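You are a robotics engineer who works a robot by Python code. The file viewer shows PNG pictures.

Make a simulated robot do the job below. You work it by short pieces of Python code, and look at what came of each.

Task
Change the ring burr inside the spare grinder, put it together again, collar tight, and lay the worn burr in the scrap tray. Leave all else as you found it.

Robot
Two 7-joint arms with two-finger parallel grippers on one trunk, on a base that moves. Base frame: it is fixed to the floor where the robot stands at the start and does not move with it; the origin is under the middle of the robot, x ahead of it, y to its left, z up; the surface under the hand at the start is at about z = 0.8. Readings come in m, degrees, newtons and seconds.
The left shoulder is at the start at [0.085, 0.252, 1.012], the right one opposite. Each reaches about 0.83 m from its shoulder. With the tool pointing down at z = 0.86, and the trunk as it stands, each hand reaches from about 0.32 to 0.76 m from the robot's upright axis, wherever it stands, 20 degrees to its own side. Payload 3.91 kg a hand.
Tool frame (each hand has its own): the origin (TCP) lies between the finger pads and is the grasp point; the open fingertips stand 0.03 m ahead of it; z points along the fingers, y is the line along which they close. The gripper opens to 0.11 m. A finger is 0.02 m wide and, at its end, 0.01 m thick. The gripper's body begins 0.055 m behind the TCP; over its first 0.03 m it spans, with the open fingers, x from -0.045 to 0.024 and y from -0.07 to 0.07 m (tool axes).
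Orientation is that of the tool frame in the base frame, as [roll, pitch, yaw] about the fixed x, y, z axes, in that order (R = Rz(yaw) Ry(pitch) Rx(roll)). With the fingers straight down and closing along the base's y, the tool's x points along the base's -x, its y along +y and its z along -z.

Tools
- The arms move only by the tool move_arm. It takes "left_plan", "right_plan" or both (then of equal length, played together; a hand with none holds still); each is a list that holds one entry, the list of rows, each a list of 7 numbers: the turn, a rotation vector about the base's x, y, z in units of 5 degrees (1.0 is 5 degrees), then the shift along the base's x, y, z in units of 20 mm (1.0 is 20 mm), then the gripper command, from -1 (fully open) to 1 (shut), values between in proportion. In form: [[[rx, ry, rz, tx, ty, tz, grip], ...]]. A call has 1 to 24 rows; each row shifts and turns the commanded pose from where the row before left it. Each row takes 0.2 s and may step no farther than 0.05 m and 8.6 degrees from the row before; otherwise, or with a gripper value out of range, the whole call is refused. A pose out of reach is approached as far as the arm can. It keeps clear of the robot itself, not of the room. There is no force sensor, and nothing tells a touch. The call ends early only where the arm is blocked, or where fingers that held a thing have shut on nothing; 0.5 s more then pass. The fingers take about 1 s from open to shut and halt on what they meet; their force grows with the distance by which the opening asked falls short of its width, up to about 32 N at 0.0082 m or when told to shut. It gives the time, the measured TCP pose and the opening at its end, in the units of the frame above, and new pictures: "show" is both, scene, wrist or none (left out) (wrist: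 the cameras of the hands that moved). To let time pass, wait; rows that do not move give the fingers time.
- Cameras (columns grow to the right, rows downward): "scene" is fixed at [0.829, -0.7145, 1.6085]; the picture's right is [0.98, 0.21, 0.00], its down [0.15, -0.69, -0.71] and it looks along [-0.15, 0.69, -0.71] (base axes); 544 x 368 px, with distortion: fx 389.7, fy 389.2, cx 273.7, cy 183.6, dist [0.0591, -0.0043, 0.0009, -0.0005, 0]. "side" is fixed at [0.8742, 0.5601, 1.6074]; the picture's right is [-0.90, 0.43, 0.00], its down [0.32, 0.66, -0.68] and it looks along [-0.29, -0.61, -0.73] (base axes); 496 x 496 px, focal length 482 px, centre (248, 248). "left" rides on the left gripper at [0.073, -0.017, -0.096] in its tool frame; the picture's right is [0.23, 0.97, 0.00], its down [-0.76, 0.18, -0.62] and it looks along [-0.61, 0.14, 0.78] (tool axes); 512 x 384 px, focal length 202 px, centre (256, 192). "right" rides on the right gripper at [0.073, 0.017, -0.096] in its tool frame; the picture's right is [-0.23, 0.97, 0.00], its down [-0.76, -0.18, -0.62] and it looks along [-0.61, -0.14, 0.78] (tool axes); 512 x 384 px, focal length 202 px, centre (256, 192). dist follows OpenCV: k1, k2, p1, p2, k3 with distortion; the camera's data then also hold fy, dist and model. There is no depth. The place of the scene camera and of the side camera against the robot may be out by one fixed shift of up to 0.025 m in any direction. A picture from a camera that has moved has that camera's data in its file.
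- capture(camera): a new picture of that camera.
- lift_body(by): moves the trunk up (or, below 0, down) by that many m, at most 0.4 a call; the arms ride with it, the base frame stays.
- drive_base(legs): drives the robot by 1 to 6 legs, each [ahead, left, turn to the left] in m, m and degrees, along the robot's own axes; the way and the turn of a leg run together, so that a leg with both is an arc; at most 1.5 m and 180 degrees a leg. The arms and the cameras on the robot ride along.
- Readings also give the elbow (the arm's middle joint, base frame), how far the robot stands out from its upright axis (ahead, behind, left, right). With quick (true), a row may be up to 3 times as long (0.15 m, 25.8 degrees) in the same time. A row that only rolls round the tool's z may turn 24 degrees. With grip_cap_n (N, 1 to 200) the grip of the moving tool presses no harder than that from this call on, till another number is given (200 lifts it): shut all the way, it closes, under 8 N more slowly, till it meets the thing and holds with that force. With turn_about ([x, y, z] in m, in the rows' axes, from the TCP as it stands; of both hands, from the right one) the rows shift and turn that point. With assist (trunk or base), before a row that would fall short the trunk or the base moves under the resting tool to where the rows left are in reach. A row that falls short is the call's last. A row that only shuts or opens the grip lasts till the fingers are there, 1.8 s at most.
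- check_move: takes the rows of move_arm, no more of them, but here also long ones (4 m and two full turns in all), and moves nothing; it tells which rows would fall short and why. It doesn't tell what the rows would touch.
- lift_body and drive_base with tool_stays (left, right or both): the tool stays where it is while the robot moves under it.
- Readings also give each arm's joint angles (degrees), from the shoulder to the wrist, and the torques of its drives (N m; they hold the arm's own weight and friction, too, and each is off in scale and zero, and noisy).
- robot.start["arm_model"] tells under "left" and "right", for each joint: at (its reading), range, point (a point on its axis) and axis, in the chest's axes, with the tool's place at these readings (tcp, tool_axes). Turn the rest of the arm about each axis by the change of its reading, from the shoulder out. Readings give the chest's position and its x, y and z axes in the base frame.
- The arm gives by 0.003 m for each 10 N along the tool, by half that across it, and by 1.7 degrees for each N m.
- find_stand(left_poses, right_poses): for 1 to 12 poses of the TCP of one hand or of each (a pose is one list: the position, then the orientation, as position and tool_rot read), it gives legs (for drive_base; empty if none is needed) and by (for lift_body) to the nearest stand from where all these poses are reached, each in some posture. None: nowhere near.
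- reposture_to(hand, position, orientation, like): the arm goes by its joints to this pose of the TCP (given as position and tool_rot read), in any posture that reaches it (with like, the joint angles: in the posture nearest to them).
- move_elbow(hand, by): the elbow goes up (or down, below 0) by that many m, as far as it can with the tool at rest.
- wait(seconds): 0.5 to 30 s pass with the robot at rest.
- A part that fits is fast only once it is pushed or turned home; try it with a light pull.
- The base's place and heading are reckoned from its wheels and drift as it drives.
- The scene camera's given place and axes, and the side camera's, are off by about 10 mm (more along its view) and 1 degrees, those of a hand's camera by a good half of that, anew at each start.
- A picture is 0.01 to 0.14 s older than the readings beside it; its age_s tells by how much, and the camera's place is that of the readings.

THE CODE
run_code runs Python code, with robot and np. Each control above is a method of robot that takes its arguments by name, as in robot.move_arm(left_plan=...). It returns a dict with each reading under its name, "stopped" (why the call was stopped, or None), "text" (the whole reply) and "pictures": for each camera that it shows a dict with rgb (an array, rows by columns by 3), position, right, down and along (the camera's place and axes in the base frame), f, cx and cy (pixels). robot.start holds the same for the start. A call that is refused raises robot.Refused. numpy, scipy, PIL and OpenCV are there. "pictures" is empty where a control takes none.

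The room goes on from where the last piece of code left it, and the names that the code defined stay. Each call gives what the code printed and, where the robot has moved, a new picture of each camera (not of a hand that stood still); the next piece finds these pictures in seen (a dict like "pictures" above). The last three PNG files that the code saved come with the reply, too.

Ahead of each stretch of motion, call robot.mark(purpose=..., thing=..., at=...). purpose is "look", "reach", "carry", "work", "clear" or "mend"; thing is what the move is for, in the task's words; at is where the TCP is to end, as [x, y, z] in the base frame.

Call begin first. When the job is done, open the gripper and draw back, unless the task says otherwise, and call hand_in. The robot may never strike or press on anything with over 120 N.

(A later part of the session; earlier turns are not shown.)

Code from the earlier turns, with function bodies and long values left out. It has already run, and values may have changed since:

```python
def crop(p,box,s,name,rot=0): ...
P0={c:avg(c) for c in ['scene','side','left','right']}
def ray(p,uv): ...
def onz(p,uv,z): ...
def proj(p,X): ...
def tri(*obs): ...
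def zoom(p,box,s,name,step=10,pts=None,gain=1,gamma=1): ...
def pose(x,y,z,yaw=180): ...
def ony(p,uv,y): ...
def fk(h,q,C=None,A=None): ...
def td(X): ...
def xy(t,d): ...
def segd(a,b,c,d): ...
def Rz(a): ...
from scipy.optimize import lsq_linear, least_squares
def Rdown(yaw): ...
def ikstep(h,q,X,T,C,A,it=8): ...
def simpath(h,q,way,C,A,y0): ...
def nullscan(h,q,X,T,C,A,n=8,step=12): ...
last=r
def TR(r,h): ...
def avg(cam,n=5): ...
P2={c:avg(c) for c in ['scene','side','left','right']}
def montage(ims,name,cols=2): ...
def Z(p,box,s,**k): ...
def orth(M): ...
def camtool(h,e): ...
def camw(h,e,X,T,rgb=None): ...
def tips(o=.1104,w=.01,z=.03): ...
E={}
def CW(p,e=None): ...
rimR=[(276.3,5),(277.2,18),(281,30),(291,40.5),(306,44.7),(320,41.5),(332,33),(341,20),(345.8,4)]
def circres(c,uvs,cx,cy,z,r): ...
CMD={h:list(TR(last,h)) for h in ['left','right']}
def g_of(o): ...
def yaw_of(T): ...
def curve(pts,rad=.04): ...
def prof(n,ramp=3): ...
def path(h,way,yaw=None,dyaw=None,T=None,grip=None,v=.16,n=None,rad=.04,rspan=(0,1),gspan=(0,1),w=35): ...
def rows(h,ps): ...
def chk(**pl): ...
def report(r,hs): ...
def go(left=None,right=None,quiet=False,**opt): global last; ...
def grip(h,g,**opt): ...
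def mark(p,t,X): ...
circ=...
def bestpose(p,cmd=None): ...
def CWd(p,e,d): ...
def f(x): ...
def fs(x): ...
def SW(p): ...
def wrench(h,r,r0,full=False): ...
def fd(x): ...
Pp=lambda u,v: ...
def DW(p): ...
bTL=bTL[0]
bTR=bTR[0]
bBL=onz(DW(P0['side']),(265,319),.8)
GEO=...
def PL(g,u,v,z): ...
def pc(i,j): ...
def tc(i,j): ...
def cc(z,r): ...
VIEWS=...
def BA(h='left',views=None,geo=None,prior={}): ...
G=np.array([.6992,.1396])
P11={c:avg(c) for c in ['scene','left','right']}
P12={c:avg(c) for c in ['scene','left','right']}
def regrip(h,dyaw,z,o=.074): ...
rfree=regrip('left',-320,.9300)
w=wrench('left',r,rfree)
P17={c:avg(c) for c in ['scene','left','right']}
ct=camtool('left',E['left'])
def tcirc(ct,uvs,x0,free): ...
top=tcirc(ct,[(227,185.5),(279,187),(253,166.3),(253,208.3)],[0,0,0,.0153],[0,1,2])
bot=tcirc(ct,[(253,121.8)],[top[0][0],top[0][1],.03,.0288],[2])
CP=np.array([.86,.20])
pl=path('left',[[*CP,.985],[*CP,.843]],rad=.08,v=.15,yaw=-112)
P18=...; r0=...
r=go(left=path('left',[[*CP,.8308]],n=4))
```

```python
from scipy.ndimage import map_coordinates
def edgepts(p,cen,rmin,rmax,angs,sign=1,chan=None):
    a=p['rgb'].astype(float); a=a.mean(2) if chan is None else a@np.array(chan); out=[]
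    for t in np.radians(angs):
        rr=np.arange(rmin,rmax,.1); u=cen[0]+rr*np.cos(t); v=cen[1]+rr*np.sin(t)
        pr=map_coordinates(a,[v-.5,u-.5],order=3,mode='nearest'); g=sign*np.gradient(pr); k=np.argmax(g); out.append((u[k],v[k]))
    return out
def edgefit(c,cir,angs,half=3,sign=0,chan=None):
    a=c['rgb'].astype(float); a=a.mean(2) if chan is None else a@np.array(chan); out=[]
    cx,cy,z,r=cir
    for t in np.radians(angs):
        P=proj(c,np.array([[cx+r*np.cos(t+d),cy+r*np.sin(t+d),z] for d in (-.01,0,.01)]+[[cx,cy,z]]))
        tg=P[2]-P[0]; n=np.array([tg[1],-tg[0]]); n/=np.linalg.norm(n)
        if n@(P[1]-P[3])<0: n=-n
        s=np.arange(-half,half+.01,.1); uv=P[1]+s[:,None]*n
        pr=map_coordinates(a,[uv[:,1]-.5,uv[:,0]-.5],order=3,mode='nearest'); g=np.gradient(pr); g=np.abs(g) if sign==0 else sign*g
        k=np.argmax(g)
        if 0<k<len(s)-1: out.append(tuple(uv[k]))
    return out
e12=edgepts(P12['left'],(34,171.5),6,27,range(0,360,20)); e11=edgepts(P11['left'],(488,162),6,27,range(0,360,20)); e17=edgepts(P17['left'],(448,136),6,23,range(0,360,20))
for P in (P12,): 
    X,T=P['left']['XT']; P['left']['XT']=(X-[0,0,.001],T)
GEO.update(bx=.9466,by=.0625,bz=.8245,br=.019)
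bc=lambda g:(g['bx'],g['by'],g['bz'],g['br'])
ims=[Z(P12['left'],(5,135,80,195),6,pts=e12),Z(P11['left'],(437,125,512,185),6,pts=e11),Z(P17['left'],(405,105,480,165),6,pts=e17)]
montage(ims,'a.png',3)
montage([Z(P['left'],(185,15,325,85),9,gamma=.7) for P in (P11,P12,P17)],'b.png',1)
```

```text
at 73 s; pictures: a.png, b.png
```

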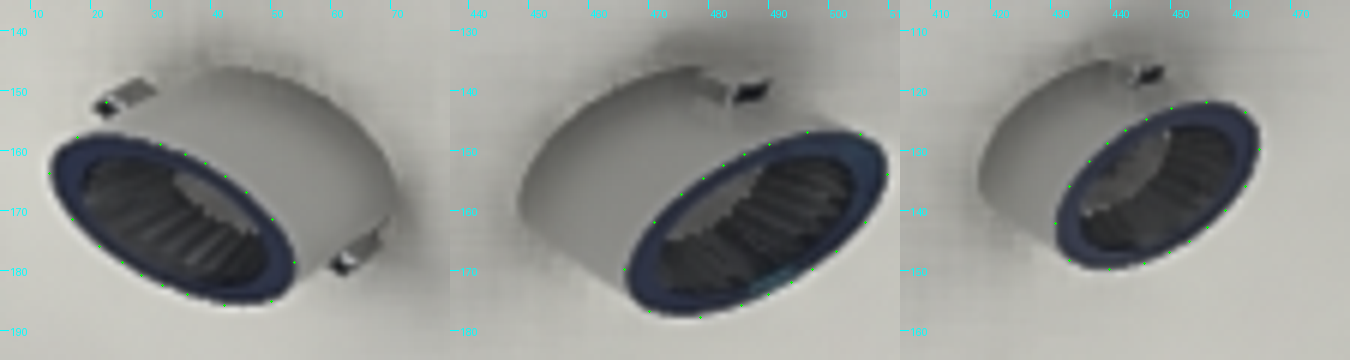

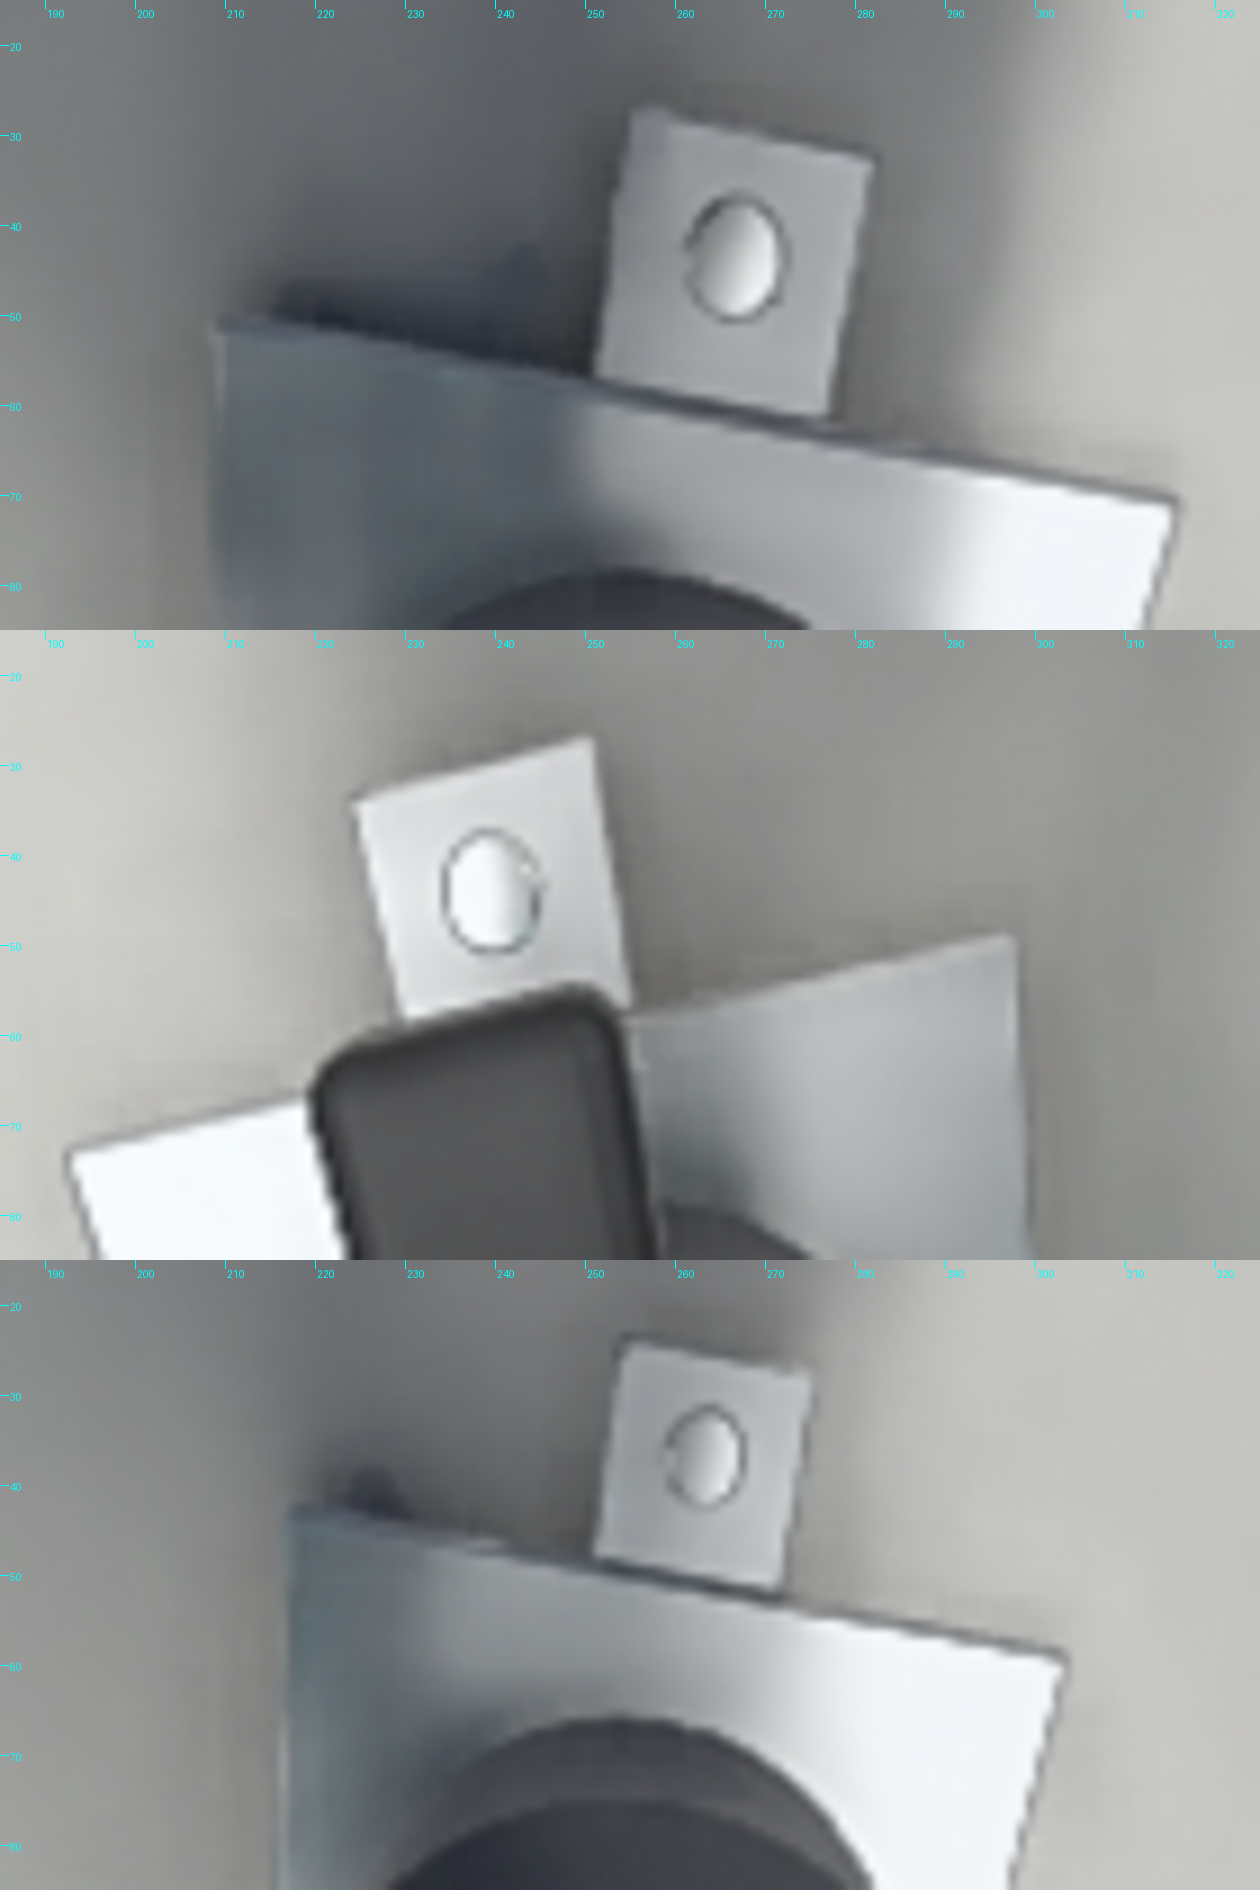

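```python
GEO.update(yal=95.,lr=.021,lz=.816)
def lug(sg): return lambda g:np.array([g['bx'],g['by'],g['lz']])+sg*Rz(g['yal'])@[g['lr'],0,0]
VIEWS+= [
 dict(p=P11['left'],pts=[(pc(-1,1),(208.8,50.2)),(pc(1,1),(315.9,70.9)),(tc(-1,1),(255.3,26.7)),(tc(1,1),(282.2,32.6)),(lug(1),(487.2,140.3))],cir=[(bc,e11)]),
 dict(p=P12['left'],pts=[(pc(1,-1),(192.5,72.9)),(pc(-1,-1),(297.9,48.7)),(tc(1,-1),(224.2,33.8)),(tc(-1,-1),(250.8,26.7)),(lug(-1),(22.8,153.1)),(lug(1),(62,179.1))],cir=[(bc,e12)]),
 dict(p=P17['left'],pts=[(pc(-1,1),(217,42)),(pc(1,1),(303.5,59.5)),(tc(-1,1),(254.2,23.7)),(tc(1,1),(275.2,27.8)),(lug(1),(446.7,117.4))],cir=[(bc,e17)])]
VIEWS[1]['pts'].append((lambda g:np.array([g['bx'],g['by'],g['bz']]),(229.5,215.9)))
s=BA()
c=VIEWS[6]['c']; 
print('burr bottom',tcirc(c,[(44,146),(55,149.5),(65,157.5),(70,165)],[GEO['bx'],GEO['by'],.8,GEO['br']],[2]))
Gm=np.array([GEO['gx'],GEO['gy']]); c=VIEWS[7]['c']
print('worn top',tcirc(c,[(254,114.6),(240,119),(268,119)],[*Gm,.915,GEO['br']],[2]))
print('seat top',tcirc(c,[(247,106),(236,112),(229,122),(227,129),(279.8,129),(277,120)],[*Gm,.905,.023],[2,3]))
cs=DW(P18['side']); 
print('side: worn top',tcirc(cs,[(223.8,328.3),(212.5,338.5),(235.6,338.5),(223.8,348.5)],[*Gm,.915,GEO['br']],[2]))
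cr=CW(P18['right'])
pts=np.vstack([circ(*Gm,.917,GEO['br']),circ(*Gm,.907,.0228)])
montage([Z(cs,(200,315,250,375),14,gamma=.6,pts=proj(cs,pts)),Z(c,(215,80,290,140),10,gamma=.55,pts=proj(c,pts)),Z(cr,(330,145,365,180),20,gamma=.6,pts=proj(cr,pts))],'a.png',3)
```

```text
cost 57.0 e [-0.0021  0.0021  0.0023  0.0034  0.0014 -0.0014] [0.0003 0.0003 0.001  0.001  0.0015 0.0017]
gx 0.6986(0.2), gy 0.1395(0.2), zr 0.9992(1.2), rr 0.0448(0.2), zp 0.8040(1.2), zt 0.8032(1.2), ya -17.5898(0.1), a 0.0488(0.2), b 0.0541(0.2), ta 0.0116(0.1), tb 0.0762(0.2), zc 0.9248(1.2), rh 0.0154(0.2), w 0.0096(0.1), ztip 0.0299(1.0), bx 0.9432(1.2), by 0.0648(0.6), bz 0.8268(1.4), br 0.0193(0.1), yal 93.6985(0.9), lr 0.0213(0.2), lz 0.8148(1.5)
burr bottom (array([0.9432, 0.0648, 0.8009, 0.0193]), array([ 0.28,  0.21, -0.33, -0.01]))
worn top (array([0.6986, 0.1395, 0.9157, 0.0193]), array([-0.08, -0.54,  0.66]))
seat top (array([0.6986, 0.1395, 0.9059, 0.0232]), array([ 0.22, -0.26, -0.45, -0.1 ,  0.39,  0.19]))
side: worn top (array([0.6986, 0.1395, 0.9189, 0.0193]), array([ 0.12,  0.6 , -0.77,  0.26]))
at 73 s; pictures: none, as the robot has not moved
```

View /workdir/runs/start0/a.png

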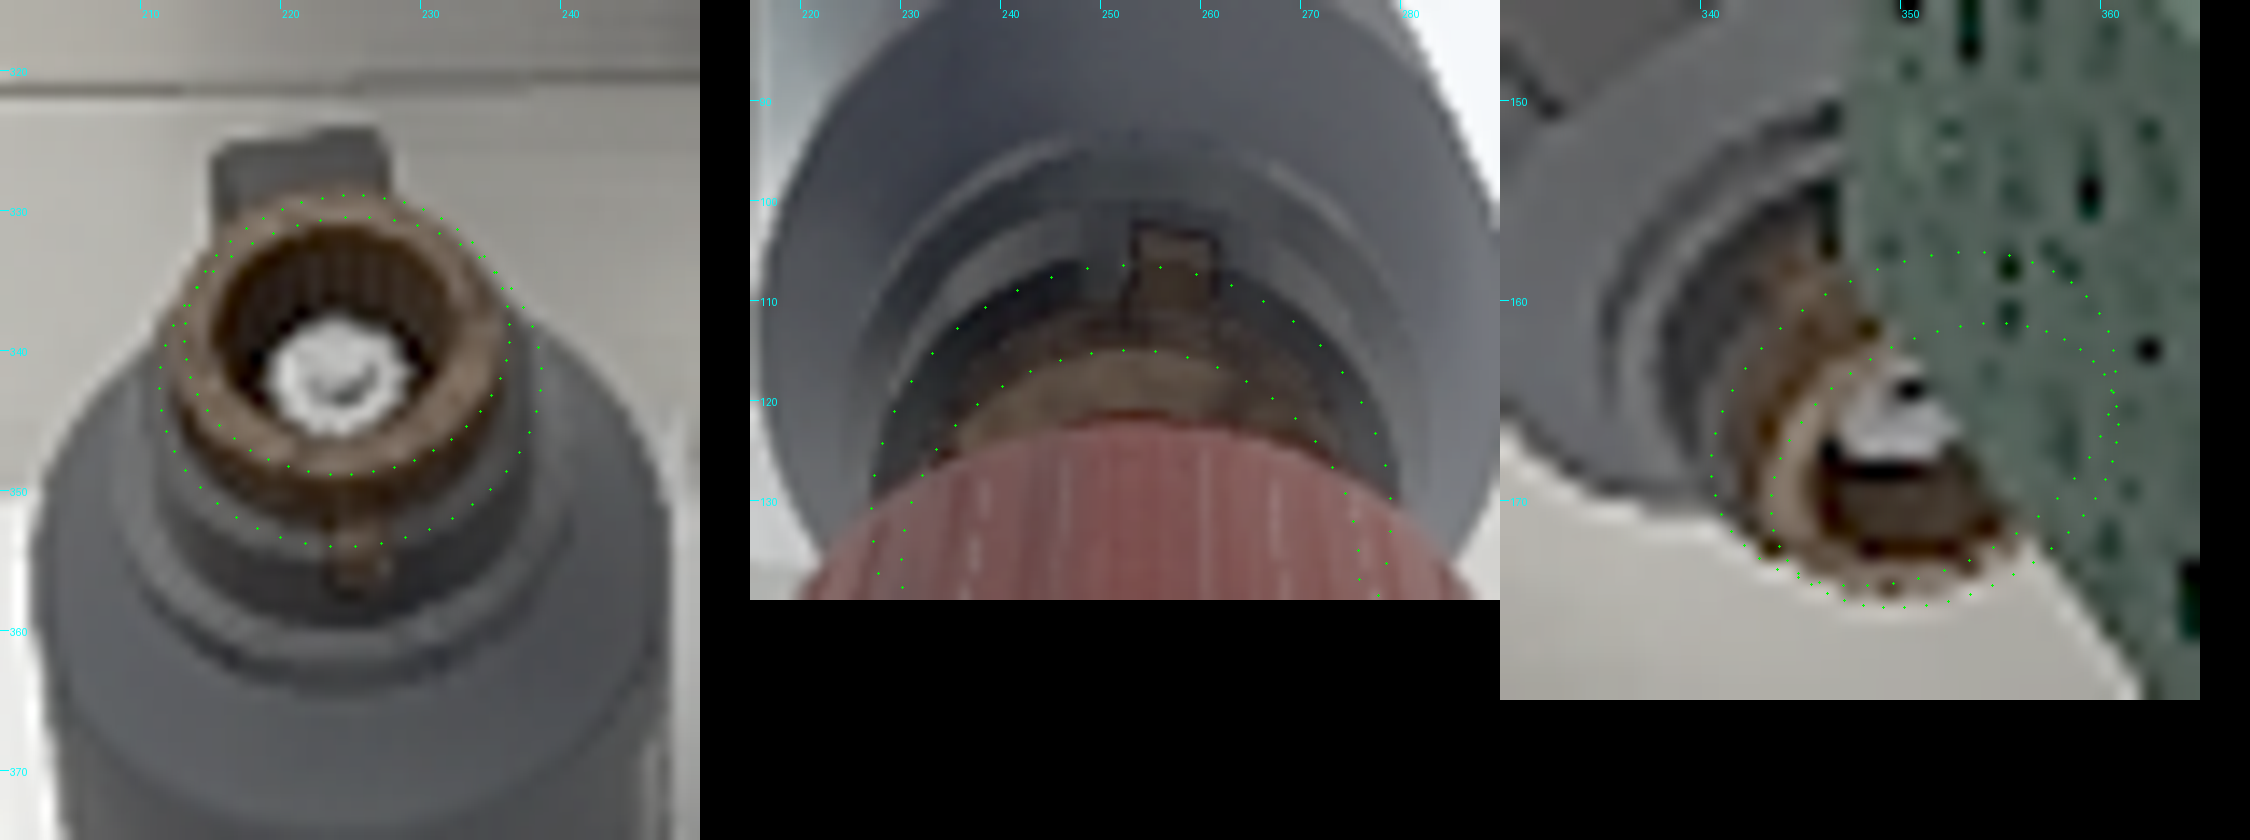

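```python
mark('clear','collar',[*CP,.885])
grip('left',g_of(.076))
P19=avg('left'); bestpose(P19,CMD['left'])
NB=np.array([.944,.0648])
def clearance(h,r):
    P=fk(h,r[h+'_joint angles'],np.array(r['chest position']),np.array(r['chest axes']))[2]
    return round(min(segd(a,b,c,d) for a,b in [(P[1],P[3]),(P[3],P[5])] for c,d in [(bTL,bTR),(bTL,bBL)]),3)
C,A=np.array(last['chest position']),np.array(last['chest axes'])
report(last,['right'])
simpath('right',last['right_joint angles'],[([*G,1.17],15),([*G,1.0],15),([*G,.94],15)],C,A,40)
pr=path('right',[[*G,1.19],[*G,1.0]],yaw=15,rad=.09)
pl=path('left',[[*CP,.89],[*NB,.89]],yaw=-86.3,rad=.025,n=len(pr),grip=g_of(.06),gspan=(.4,.9),rspan=(.15,1))
print(len(pr)); chk(left=pl,right=pr)
```

```text
left t 73.8 pos [0.8607 0.2004 0.832 ] d(mm) [0.7 0.4 1.2] yaw -111.9 drot [-0.1  0.1  0.1] open 0.0761
   q [ 112.3   29.2 -107.7   98.6   84.1  -71.3  -24.1] tau [16.13  0.2   6.79  0.93  0.04 -0.02  0.07] elbow [0.8197 0.4915 1.1226] chest [0.3986 0.2104 1.1589]
pose 3 [[0.5, 0.3, 0.4], [-0.2, -0.2, 0.4], [-0.2, -0.1, -0.8]]
right t 73.8 pos [ 0.6344 -0.1398  1.2308] d(mm) [-0.6  0.2  0.8] yaw 39.9 drot [-0.2 -0.1 -0.1] open 0.1103
   q [ 148.9   54.1  -80.   111.4  -55.7  115.3 -170. ] tau [10.96 -4.13  6.67 -3.85  0.09  0.33 -0.21] elbow [ 0.4393 -0.3299  1.2751] chest [0.3986 0.2104 1.1589]
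right [0.6992 0.1396 1.17  ] 15 [ 150.   11.  -89.  102.  -55.   91. -121.] err 0.000 elbow [ 0.5927 -0.1494  1.3398] clear 0.240
right [0.6992 0.1396 1.    ] 15 [ 138.    9. -103.  114.  -73.   73. -112.] err 0.000 elbow [ 0.6322 -0.1512  1.2692] clear 0.163
right [0.6992 0.1396 0.94  ] 15 [ 133.    7. -109.  114.  -81.   68. -110.] err 0.000 elbow [ 0.6455 -0.1444  1.2385] clear 0.117
18
check: every row is in reach
at 74 s; pictures: scene, left, side
```

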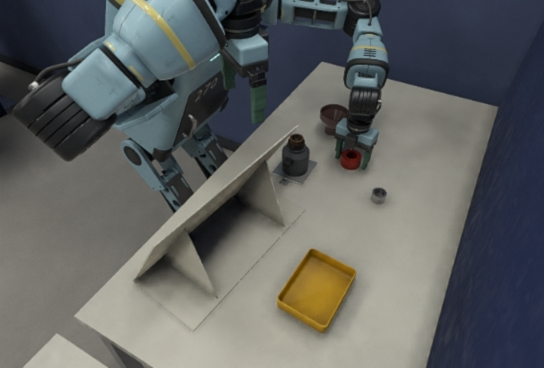

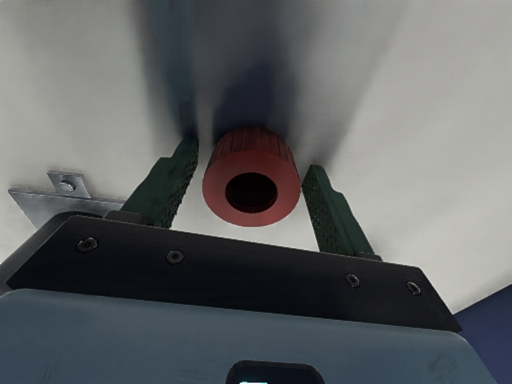

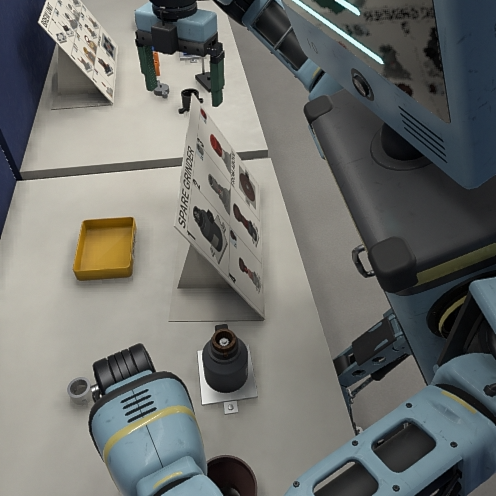

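```python
pr=path('right',[[*G,1.17],[*G,.99]],yaw=15,rad=.08,grip=g_of(.062),gspan=(.2,.8))
pl=path('left',[[*CP,.89],[*NB,.89]],yaw=-86.3,rad=.025,n=len(pr),grip=g_of(.06),gspan=(.4,.9),rspan=(.15,1))
if 'every row' in chk(left=pl,right=pr):
    mark('reach','worn burr',[*G,.94])
    r0=go(left=pl,right=pr); print(clearance('right',r0))
    P20={c:avg(c) for c in ['scene','left','right','side']}
    for h in ['left','right']: bestpose(P20[h],CMD[h])
    c=CW(P20['right']); zoom(c,(180,20,340,180),8,'a.png',gamma=.6,pts=proj(c,np.vstack([circ(*Gm,.918,.0193),circ(*Gm,.907,.023)])))
    c=CW(P20['left']); zoom(c,(205,85,305,185),10,'b.png',gamma=.7,pts=proj(c,np.vstack([circ(*bc(GEO)),lug(1)(GEO),lug(-1)(GEO)])))
```

```text
check: every row is in reach
left t 77.9 pos [0.9427 0.064  0.8917] d(mm) [-1.3 -0.8  1.7] yaw -86.2 drot [0.3 0.  0.1] open 0.0592
   q [ 113.3    2.5 -100.5   54.2   94.3  -80.3  -17.6] tau [18.97 -0.06  5.13 -0.02  0.05  0.1   0.02] elbow [0.8032 0.3357 1.1324] chest [0.3982 0.2106 1.1593]
right t 77.9 pos [0.6987 0.139  0.9887] d(mm) [-0.5 -0.6 -1.3] yaw 14.8 drot [ 0.1  0.1 -0.2] open 0.0617
   q [ 136.6    9.2 -103.7  114.5  -74.3   72.7 -111.5] tau [14.13  2.51  8.37 -2.52  0.14  0.26 -0.26] elbow [ 0.6325 -0.1489  1.2639] chest [0.3982 0.2106 1.1593]
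0.156
pose 3 [[-0.4, -0.5, 0.9], [-0.6, 0.2, -0.2], [0.9, 0.3, -0.8]]
pose 3 [[0.1, -0.7, -0.4], [-0.7, 0.8, -0.5], [0.6, -0.1, 0.9]]
at 78 s; pictures: scene, right, left, side, a.png, b.png
```

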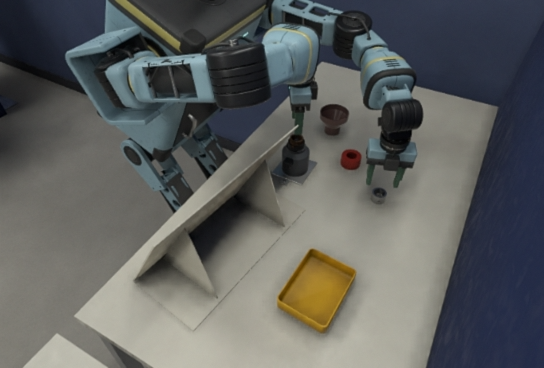

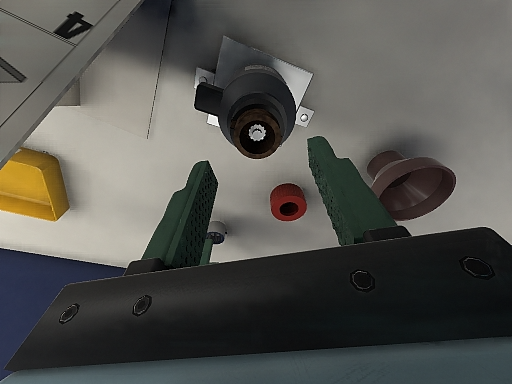

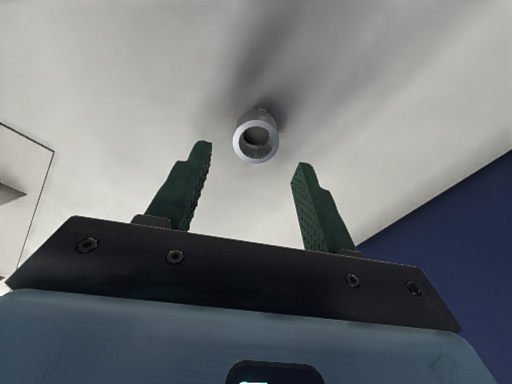

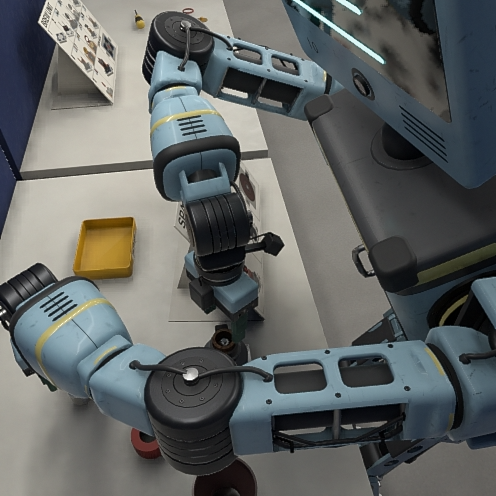

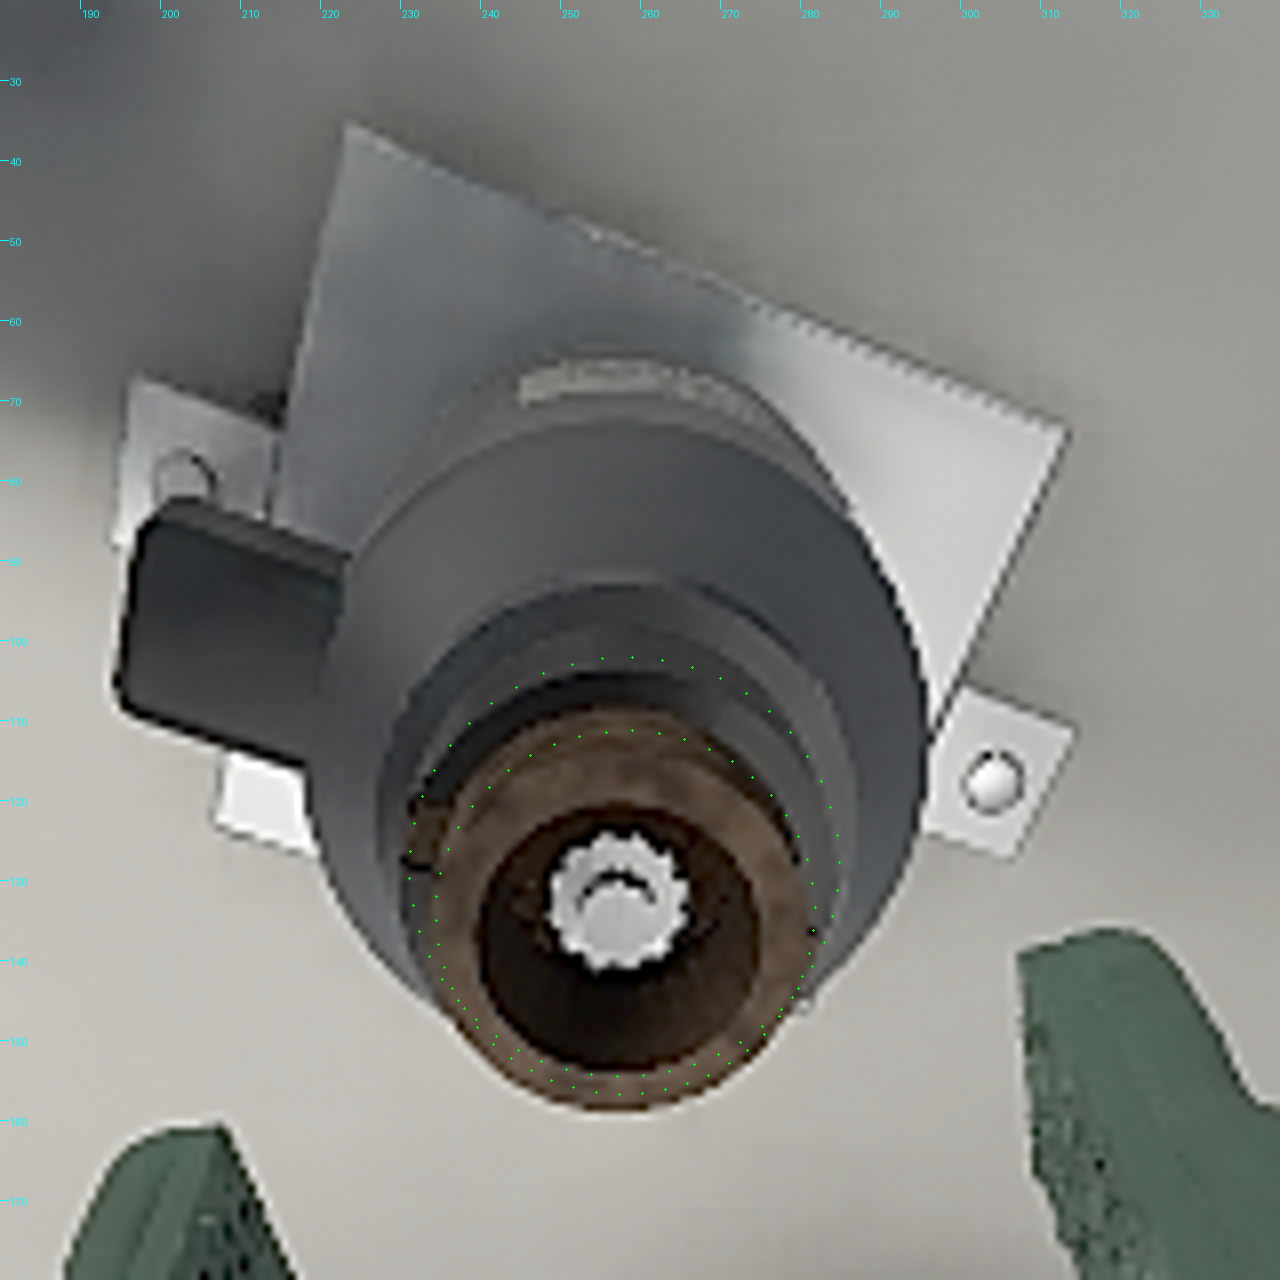

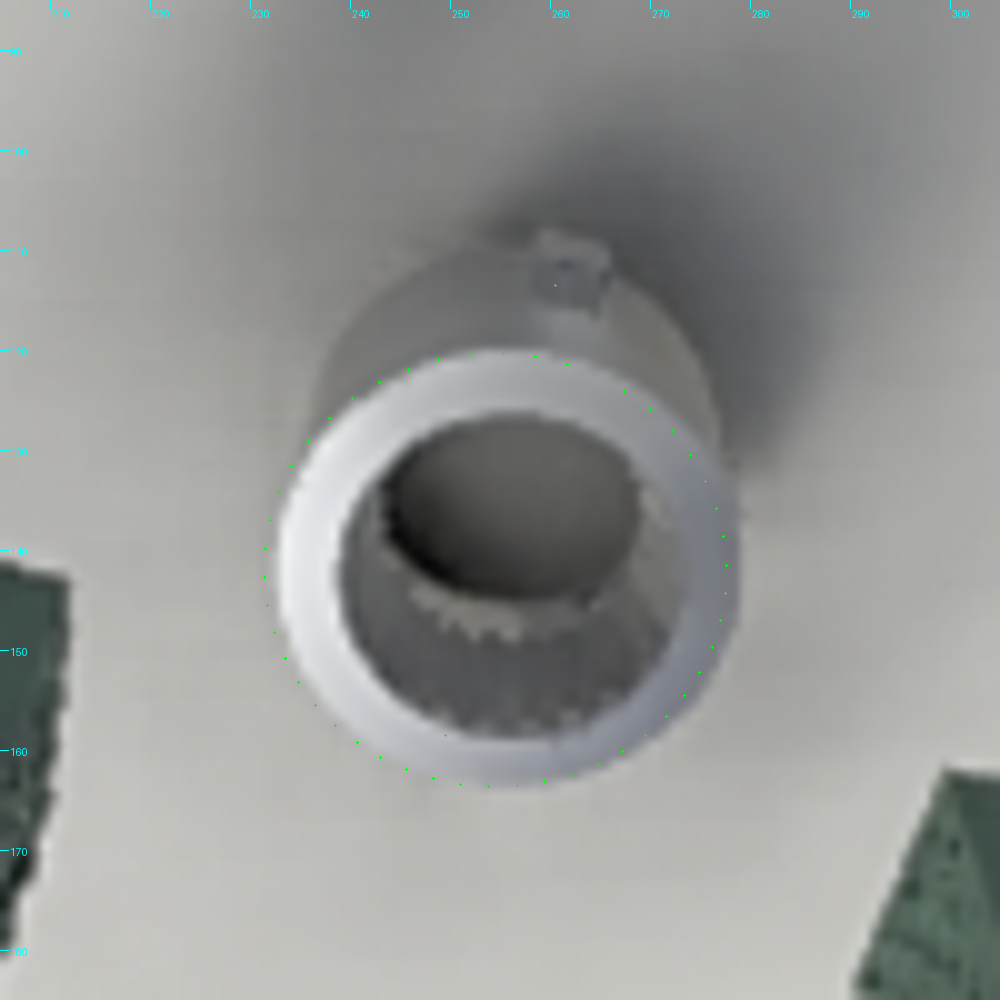

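```python
GR_=dict({k:GEO[k] for k in ['gx','gy','zr','rr','zp','zt','ya','a','b','ta','tb','w','ztip','br']},zw=.918,zs=.907,rs=.023)
VR=[dict(p=P20['right'],pts=[(pc(-1,-1),(223.2,35.3)),(pc(-1,1),(313.6,73.8)),(pc(1,-1),(207,123)),(tc(-1,-1),(196.5,66.6)),(tc(-1,1),(314.5,111.2)),(tc(1,1),(306.6,127.2))],cir=[(cc('zw','br'),[(257.3,159),(257.3,113.2),(243,154),(271,154.5)]),(cc('zs','rs'),[(257,103.7),(240,109.5),(230,131)])]),
    dict(p=P2['right'],pts=[(pc(1,-1),(269.7,47.5)),(tc(1,-1),(257,30.2)),(tc(-1,-1),(254.8,16))],cir=[(cc('zr','rr'),rimR)])]
pri={k:(GEO[k],.0003) for k in ['rr','a','b','ta','tb','br']}; pri['zp']=(GEO['zp'],.0015); pri['zt']=(GEO['zt'],.0015); pri['zr']=(GEO['zr'],.002)
s=BA('right',VR,GR_,pri)
ctr=camtool('right',E['right'])
print(tcirc(ctr,[(257.3,159),(257.3,113.2),(243,154),(271,154.5)],[0,0,.07,.0193],[0,1,2]))
print(proj(ctr,tips(.0617,.0096)))
```

```text
cost 29.4 e [-0.0067 -0.004   0.0126 -0.002  -0.0086  0.0012] [0.0003 0.0005 0.0008 0.0024 0.0027 0.0023]
gx 0.7001(0.7), gy 0.1384(0.6), zr 1.0027(1.6), rr 0.0459(0.2), zp 0.8036(1.1), zt 0.8031(1.0), ya -17.3643(0.2), a 0.0489(0.2), b 0.0539(0.2), ta 0.0115(0.2), tb 0.0761(0.2), w 0.0094(0.1), ztip 0.0301(0.8), br 0.0194(0.2), zw 0.9169(1.2), zs 0.9053(1.8), rs 0.0232(0.4)
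(array([-0.0007, -0.0009,  0.0709,  0.0193]), array([ 0.3 ,  0.03, -0.16, -0.17]))
[[208.8504 159.9081]
 [219.0917 183.3809]
 [306.0802 138.9132]
 [308.3406 165.8024]]
at 78 s; pictures: none, as the robot has not moved
```

```python
GRt=np.array([.7000,.1390])
r0=go(right=path('right',[[*GRt,.9403]],v=.08,grip=g_of(.054))); print(clearance('right',r0))
P21a={c:avg(c) for c in ['scene','right','side']}; bestpose(P21a['right'],CMD['right'])
r=grip('right',1); print(wrench('right',r,r0))
P21={c:avg(c) for c in ['scene','right','side']}; bestpose(P21['right'],CMD['right'])
montage([Z(P['right'],(195,95,325,215),6,gamma=.55) for P in (P21a,P21)]+[Z(P21['scene'],(275,115,320,160),15,gamma=.6),Z(P21['side'],(195,315,255,370),12,gamma=.6)],'a.png')
```

```text
right t 79.6 pos [0.6997 0.1414 0.94  ] d(mm) [-0.3  2.4 -0.3] yaw 14.8 drot [ 0.1  0.  -0.2] open 0.0549
   q [ 131.9    7.8 -108.   114.3  -80.8   69.3 -109.6] tau [13.5   2.19  7.89 -1.89  0.02  0.17 -0.25] elbow [ 0.6464 -0.1494  1.2384] chest [0.3982 0.2105 1.1593]
0.118
pose 3 [[-0.3, 1.0, -0.5], [0.3, 0.5, 0.7], [0.0, -1.4, -0.2]]
right t 80.6 pos [0.6998 0.1412 0.9398] d(mm) [-0.2  2.2 -0.5] yaw 14.8 drot [ 0.1  0.1 -0.2] open 0.0382
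   q [ 131.9    7.8 -108.   114.3  -80.8   69.3 -109.7] tau [13.88  1.76  7.92 -2.06  0.13  0.28 -0.22] elbow [ 0.6464 -0.1494  1.2384] chest [0.3982 0.2104 1.1593]
[-0.09 -0.46 -0.69  0.18 -0.11  0.03]
pose 3 [[-0.2, 0.9, -0.5], [0.3, 0.3, 0.6], [-0.0, -1.3, -0.0]]
at 81 s; pictures: scene, right, side, a.png
```

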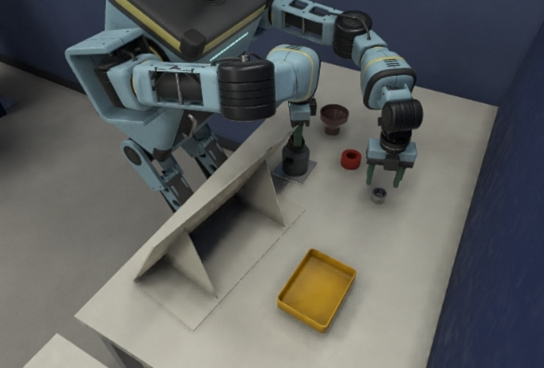

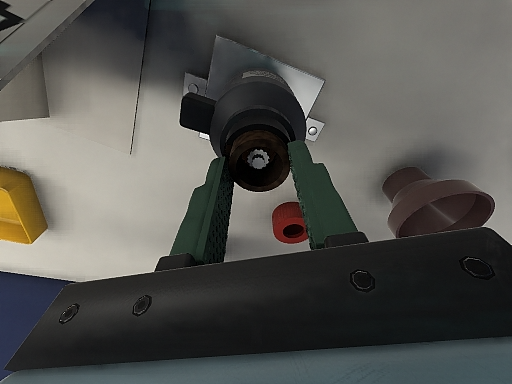

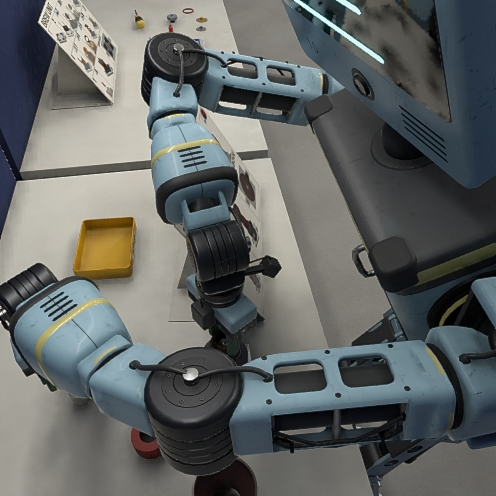

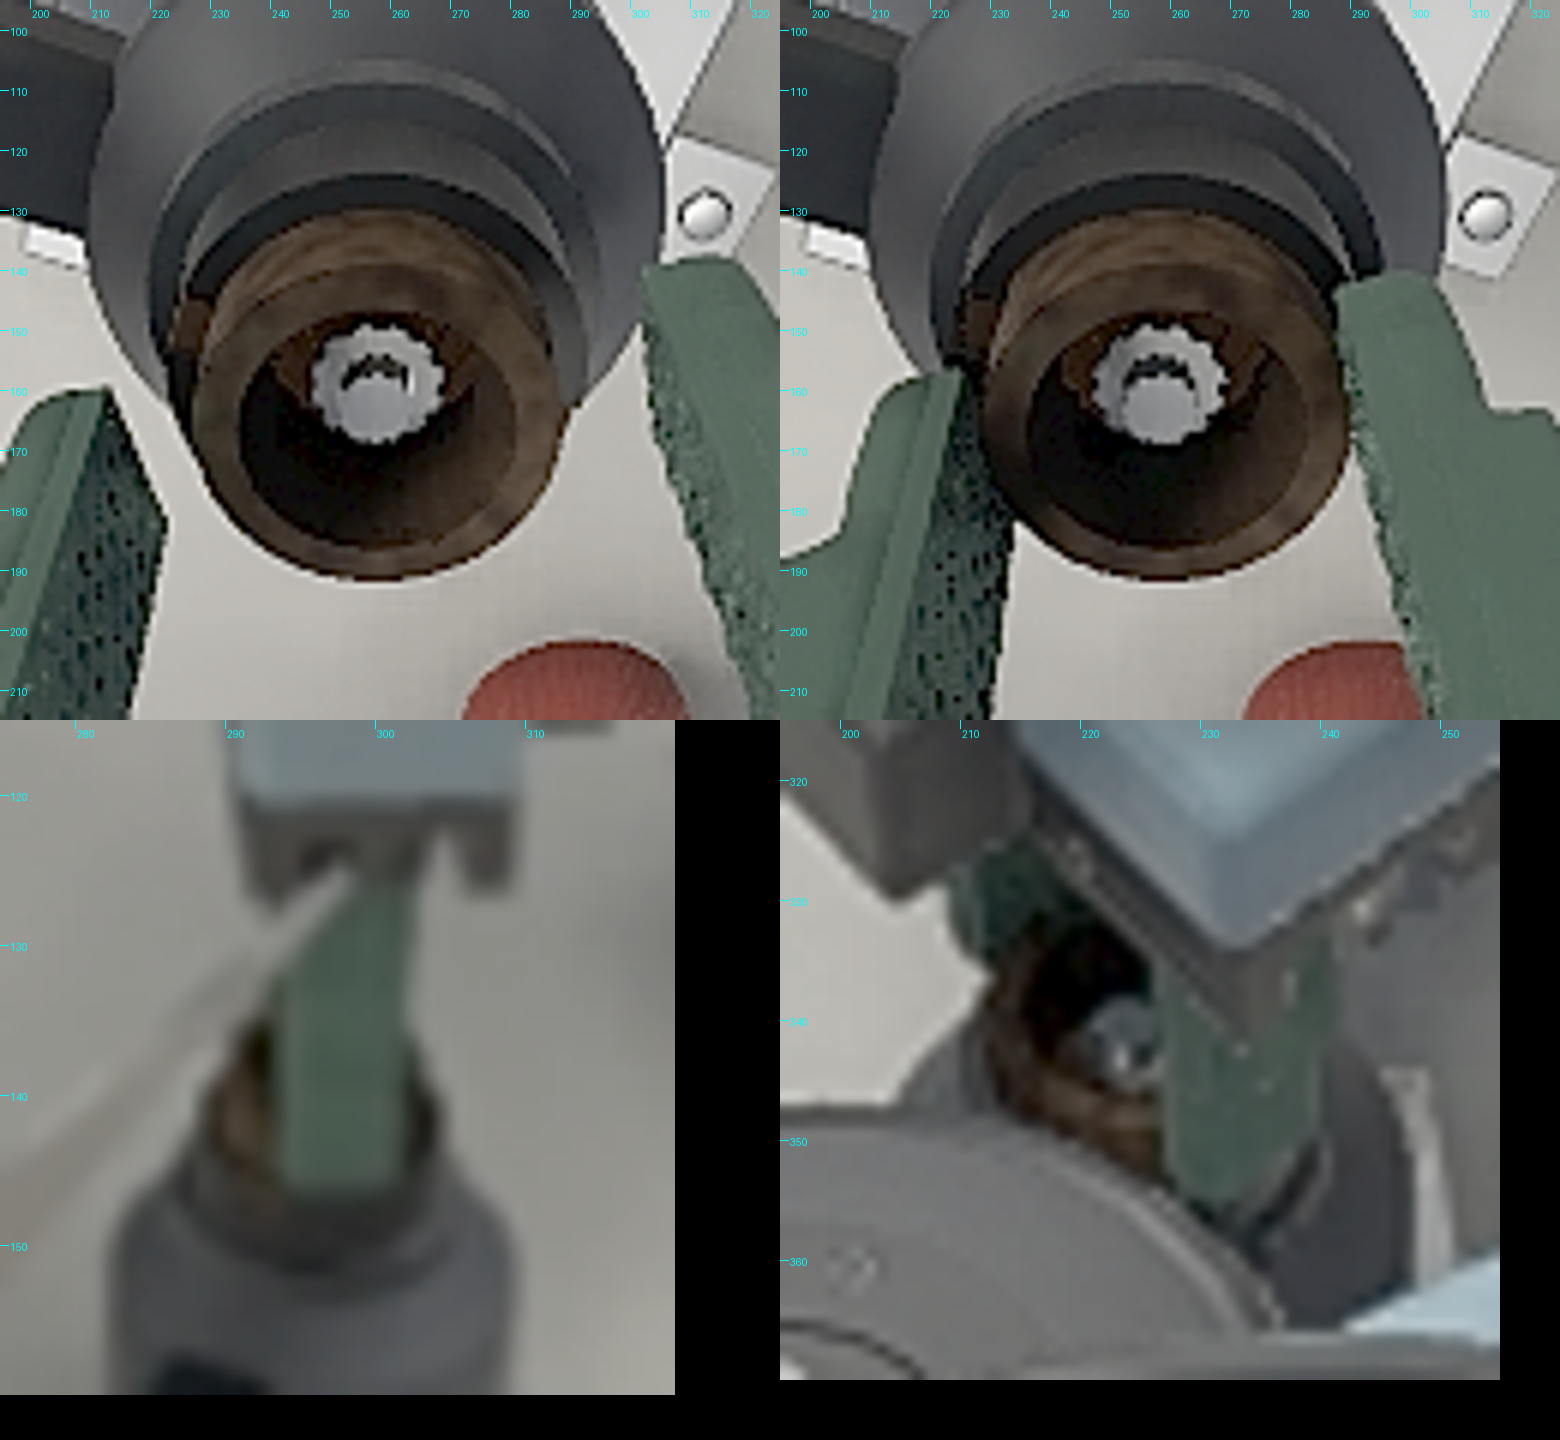

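```python
mark('work','worn burr',[*GRt,1.03])
T=CMD['right'][1]
zs=[.9415,.944,.948,.953,.96,.97,.984,1.0,1.015,1.025,1.03]
r=go(right=[(np.array([*GRt,z]),T,1) for z in zs]); print(wrench('right',r,r0))
P22={c:avg(c) for c in ['scene','right','side']}; bestpose(P22['right'],CMD['right'])
montage([Z(P22['right'],(205,60,315,200),7,gamma=.55),Z(P22['side'],(195,315,255,370),12,gamma=.6)],'a.png')
```

```text
right t 83.2 pos [0.699  0.1396 1.0304] d(mm) [-1.   0.6  0.4] yaw 14.8 drot [ 0.1  0.1 -0.2] open 0.0382
   q [ 139.9   10.2  -99.7  113.   -69.2   76.5 -113.7] tau [13.92  1.59  8.44 -3.64  0.12  0.33 -0.23] elbow [ 0.6264 -0.152   1.2798] chest [0.3985 0.2103 1.1587]
[-3.25 -1.83 -2.91  0.45 -0.68  0.03]
pose 3 [[-0.4, -0.3, 0.0], [-0.2, 1.1, 0.3], [0.6, -0.9, -0.4]]
at 83 s; pictures: scene, right, side, a.png
```

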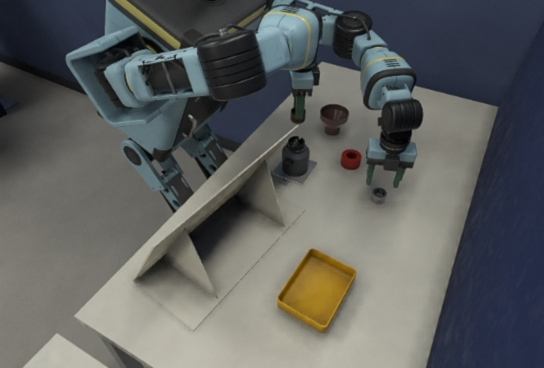

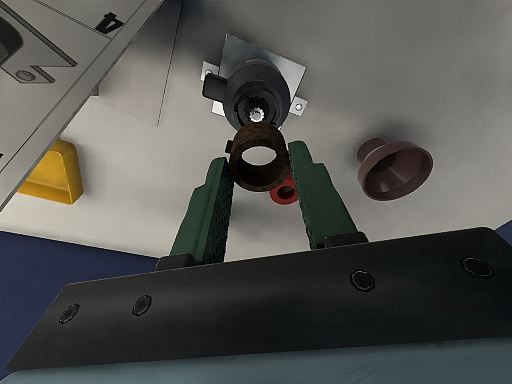

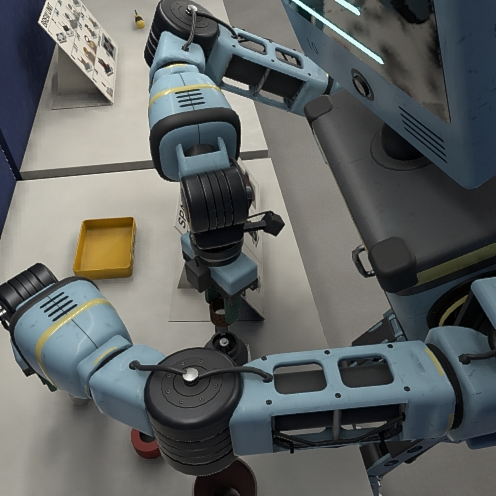

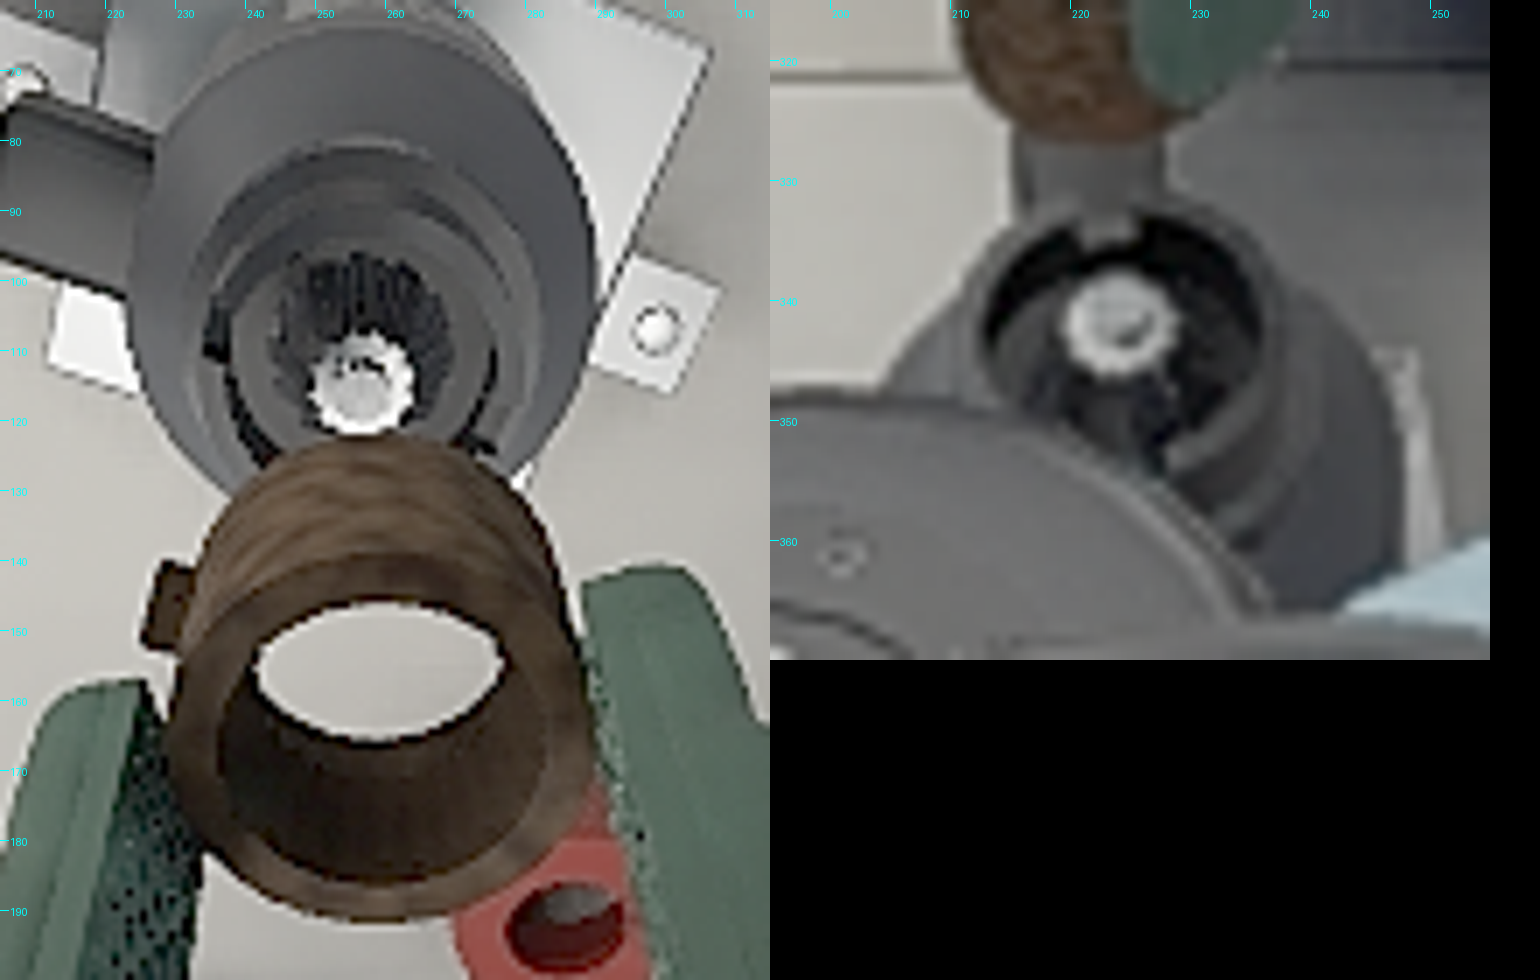

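```python
ct=camtool('left',E['left']); 
def CT(p,h='left'): c=camtool(h,E[h]); c['rgb']=p['rgb']; return c
x,res=tcirc(ct,[(232.7,142),(279.2,142.5),(256,119.7),(256,163.8)],[0,0,.06,.0193],[0,1,2]); print(x,res)
ein=edgefit(CT(P20['left']),(x[0],x[1],x[2],.0145),range(0,360,15),half=2,sign=1); xi,res=tcirc(ct,ein,[0,0,x[2],.0145],[0,1,3]); print(xi,res)
l=onz(ct,(261.7,113.3),x[2]+.012)-x[:3]; print('lug angle tool',np.degrees(np.arctan2(l[1],l[0])),np.hypot(*l[:2]))
Xb=CMD['left'][0]+CMD['left'][1]@x[:3]; Xb2=P20['left']['XT'][0]+P20['left']['XT'][1]@x[:3]; print(Xb,Xb2)
trc=[tri((SW(P0['scene']),a),(DW(P0['side']),b)) for a,b in [((312,249),(132,267)),((356,271),(73.5,270)),((323,326),(82,220.5)),((277,299),(134,217))]]; print(trc)
TRY=np.mean([t[0] for t in trc],0); print(TRY)
C,A=np.array(last['chest position']),np.array(last['chest axes'])
simpath('right',last['right_joint angles'],[([*GRt,1.17],15),([*TRY[:2],1.15],-17),([*TRY[:2],.85],-17)],C,A,15)
```

```text
[0.0011 0.0012 0.0625 0.0193] [-0.15 -0.15  0.15  0.15]
[0.001  0.0014 0.0625 0.0144] [-0.1   0.03 -0.24 -0.09  0.43 -0.1  -0.12 -0.03 -0.13  0.01  0.05  0.22
 -0.05  0.02 -0.11  0.06 -0.07 -0.01  0.12 -0.25  0.03  0.1   0.25]
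lug angle tool -0.568388469416201 0.021031194510663515
[0.9451 0.066  0.8275] [0.9441 0.0659 0.8282]
[(array([ 0.7873, -0.1638,  0.8272]), [0.0041, 0.0041]), (array([ 0.8971, -0.2061,  0.8312]), [0.0003, 0.0003]), (array([ 0.8428, -0.35  ,  0.831 ]), [0.0039, 0.0039]), (array([ 0.7348, -0.3103,  0.8295]), [0.0004, 0.0004])]
[ 0.8155 -0.2575  0.8297]
right [0.7   0.139 1.17 ] 15 [ 150.   11.  -89.  102.  -55.   91. -121.] err 0.000 elbow [ 0.5928 -0.1497  1.3392] clear 0.206
right [ 0.8155 -0.2575  1.15  ] -17 [ 143.   41. -103.   71.  -72.  102. -150.] err 0.000 elbow [ 0.5175 -0.2944  1.2684] clear 0.211
right [ 0.8155 -0.2575  0.85  ] -17 [ 116.   44. -111.   78.  -85.   70. -146.] err 0.000 elbow [ 0.5297 -0.3122  1.1432] clear 0.060
at 83 s; pictures: none, as the robot has not moved
```

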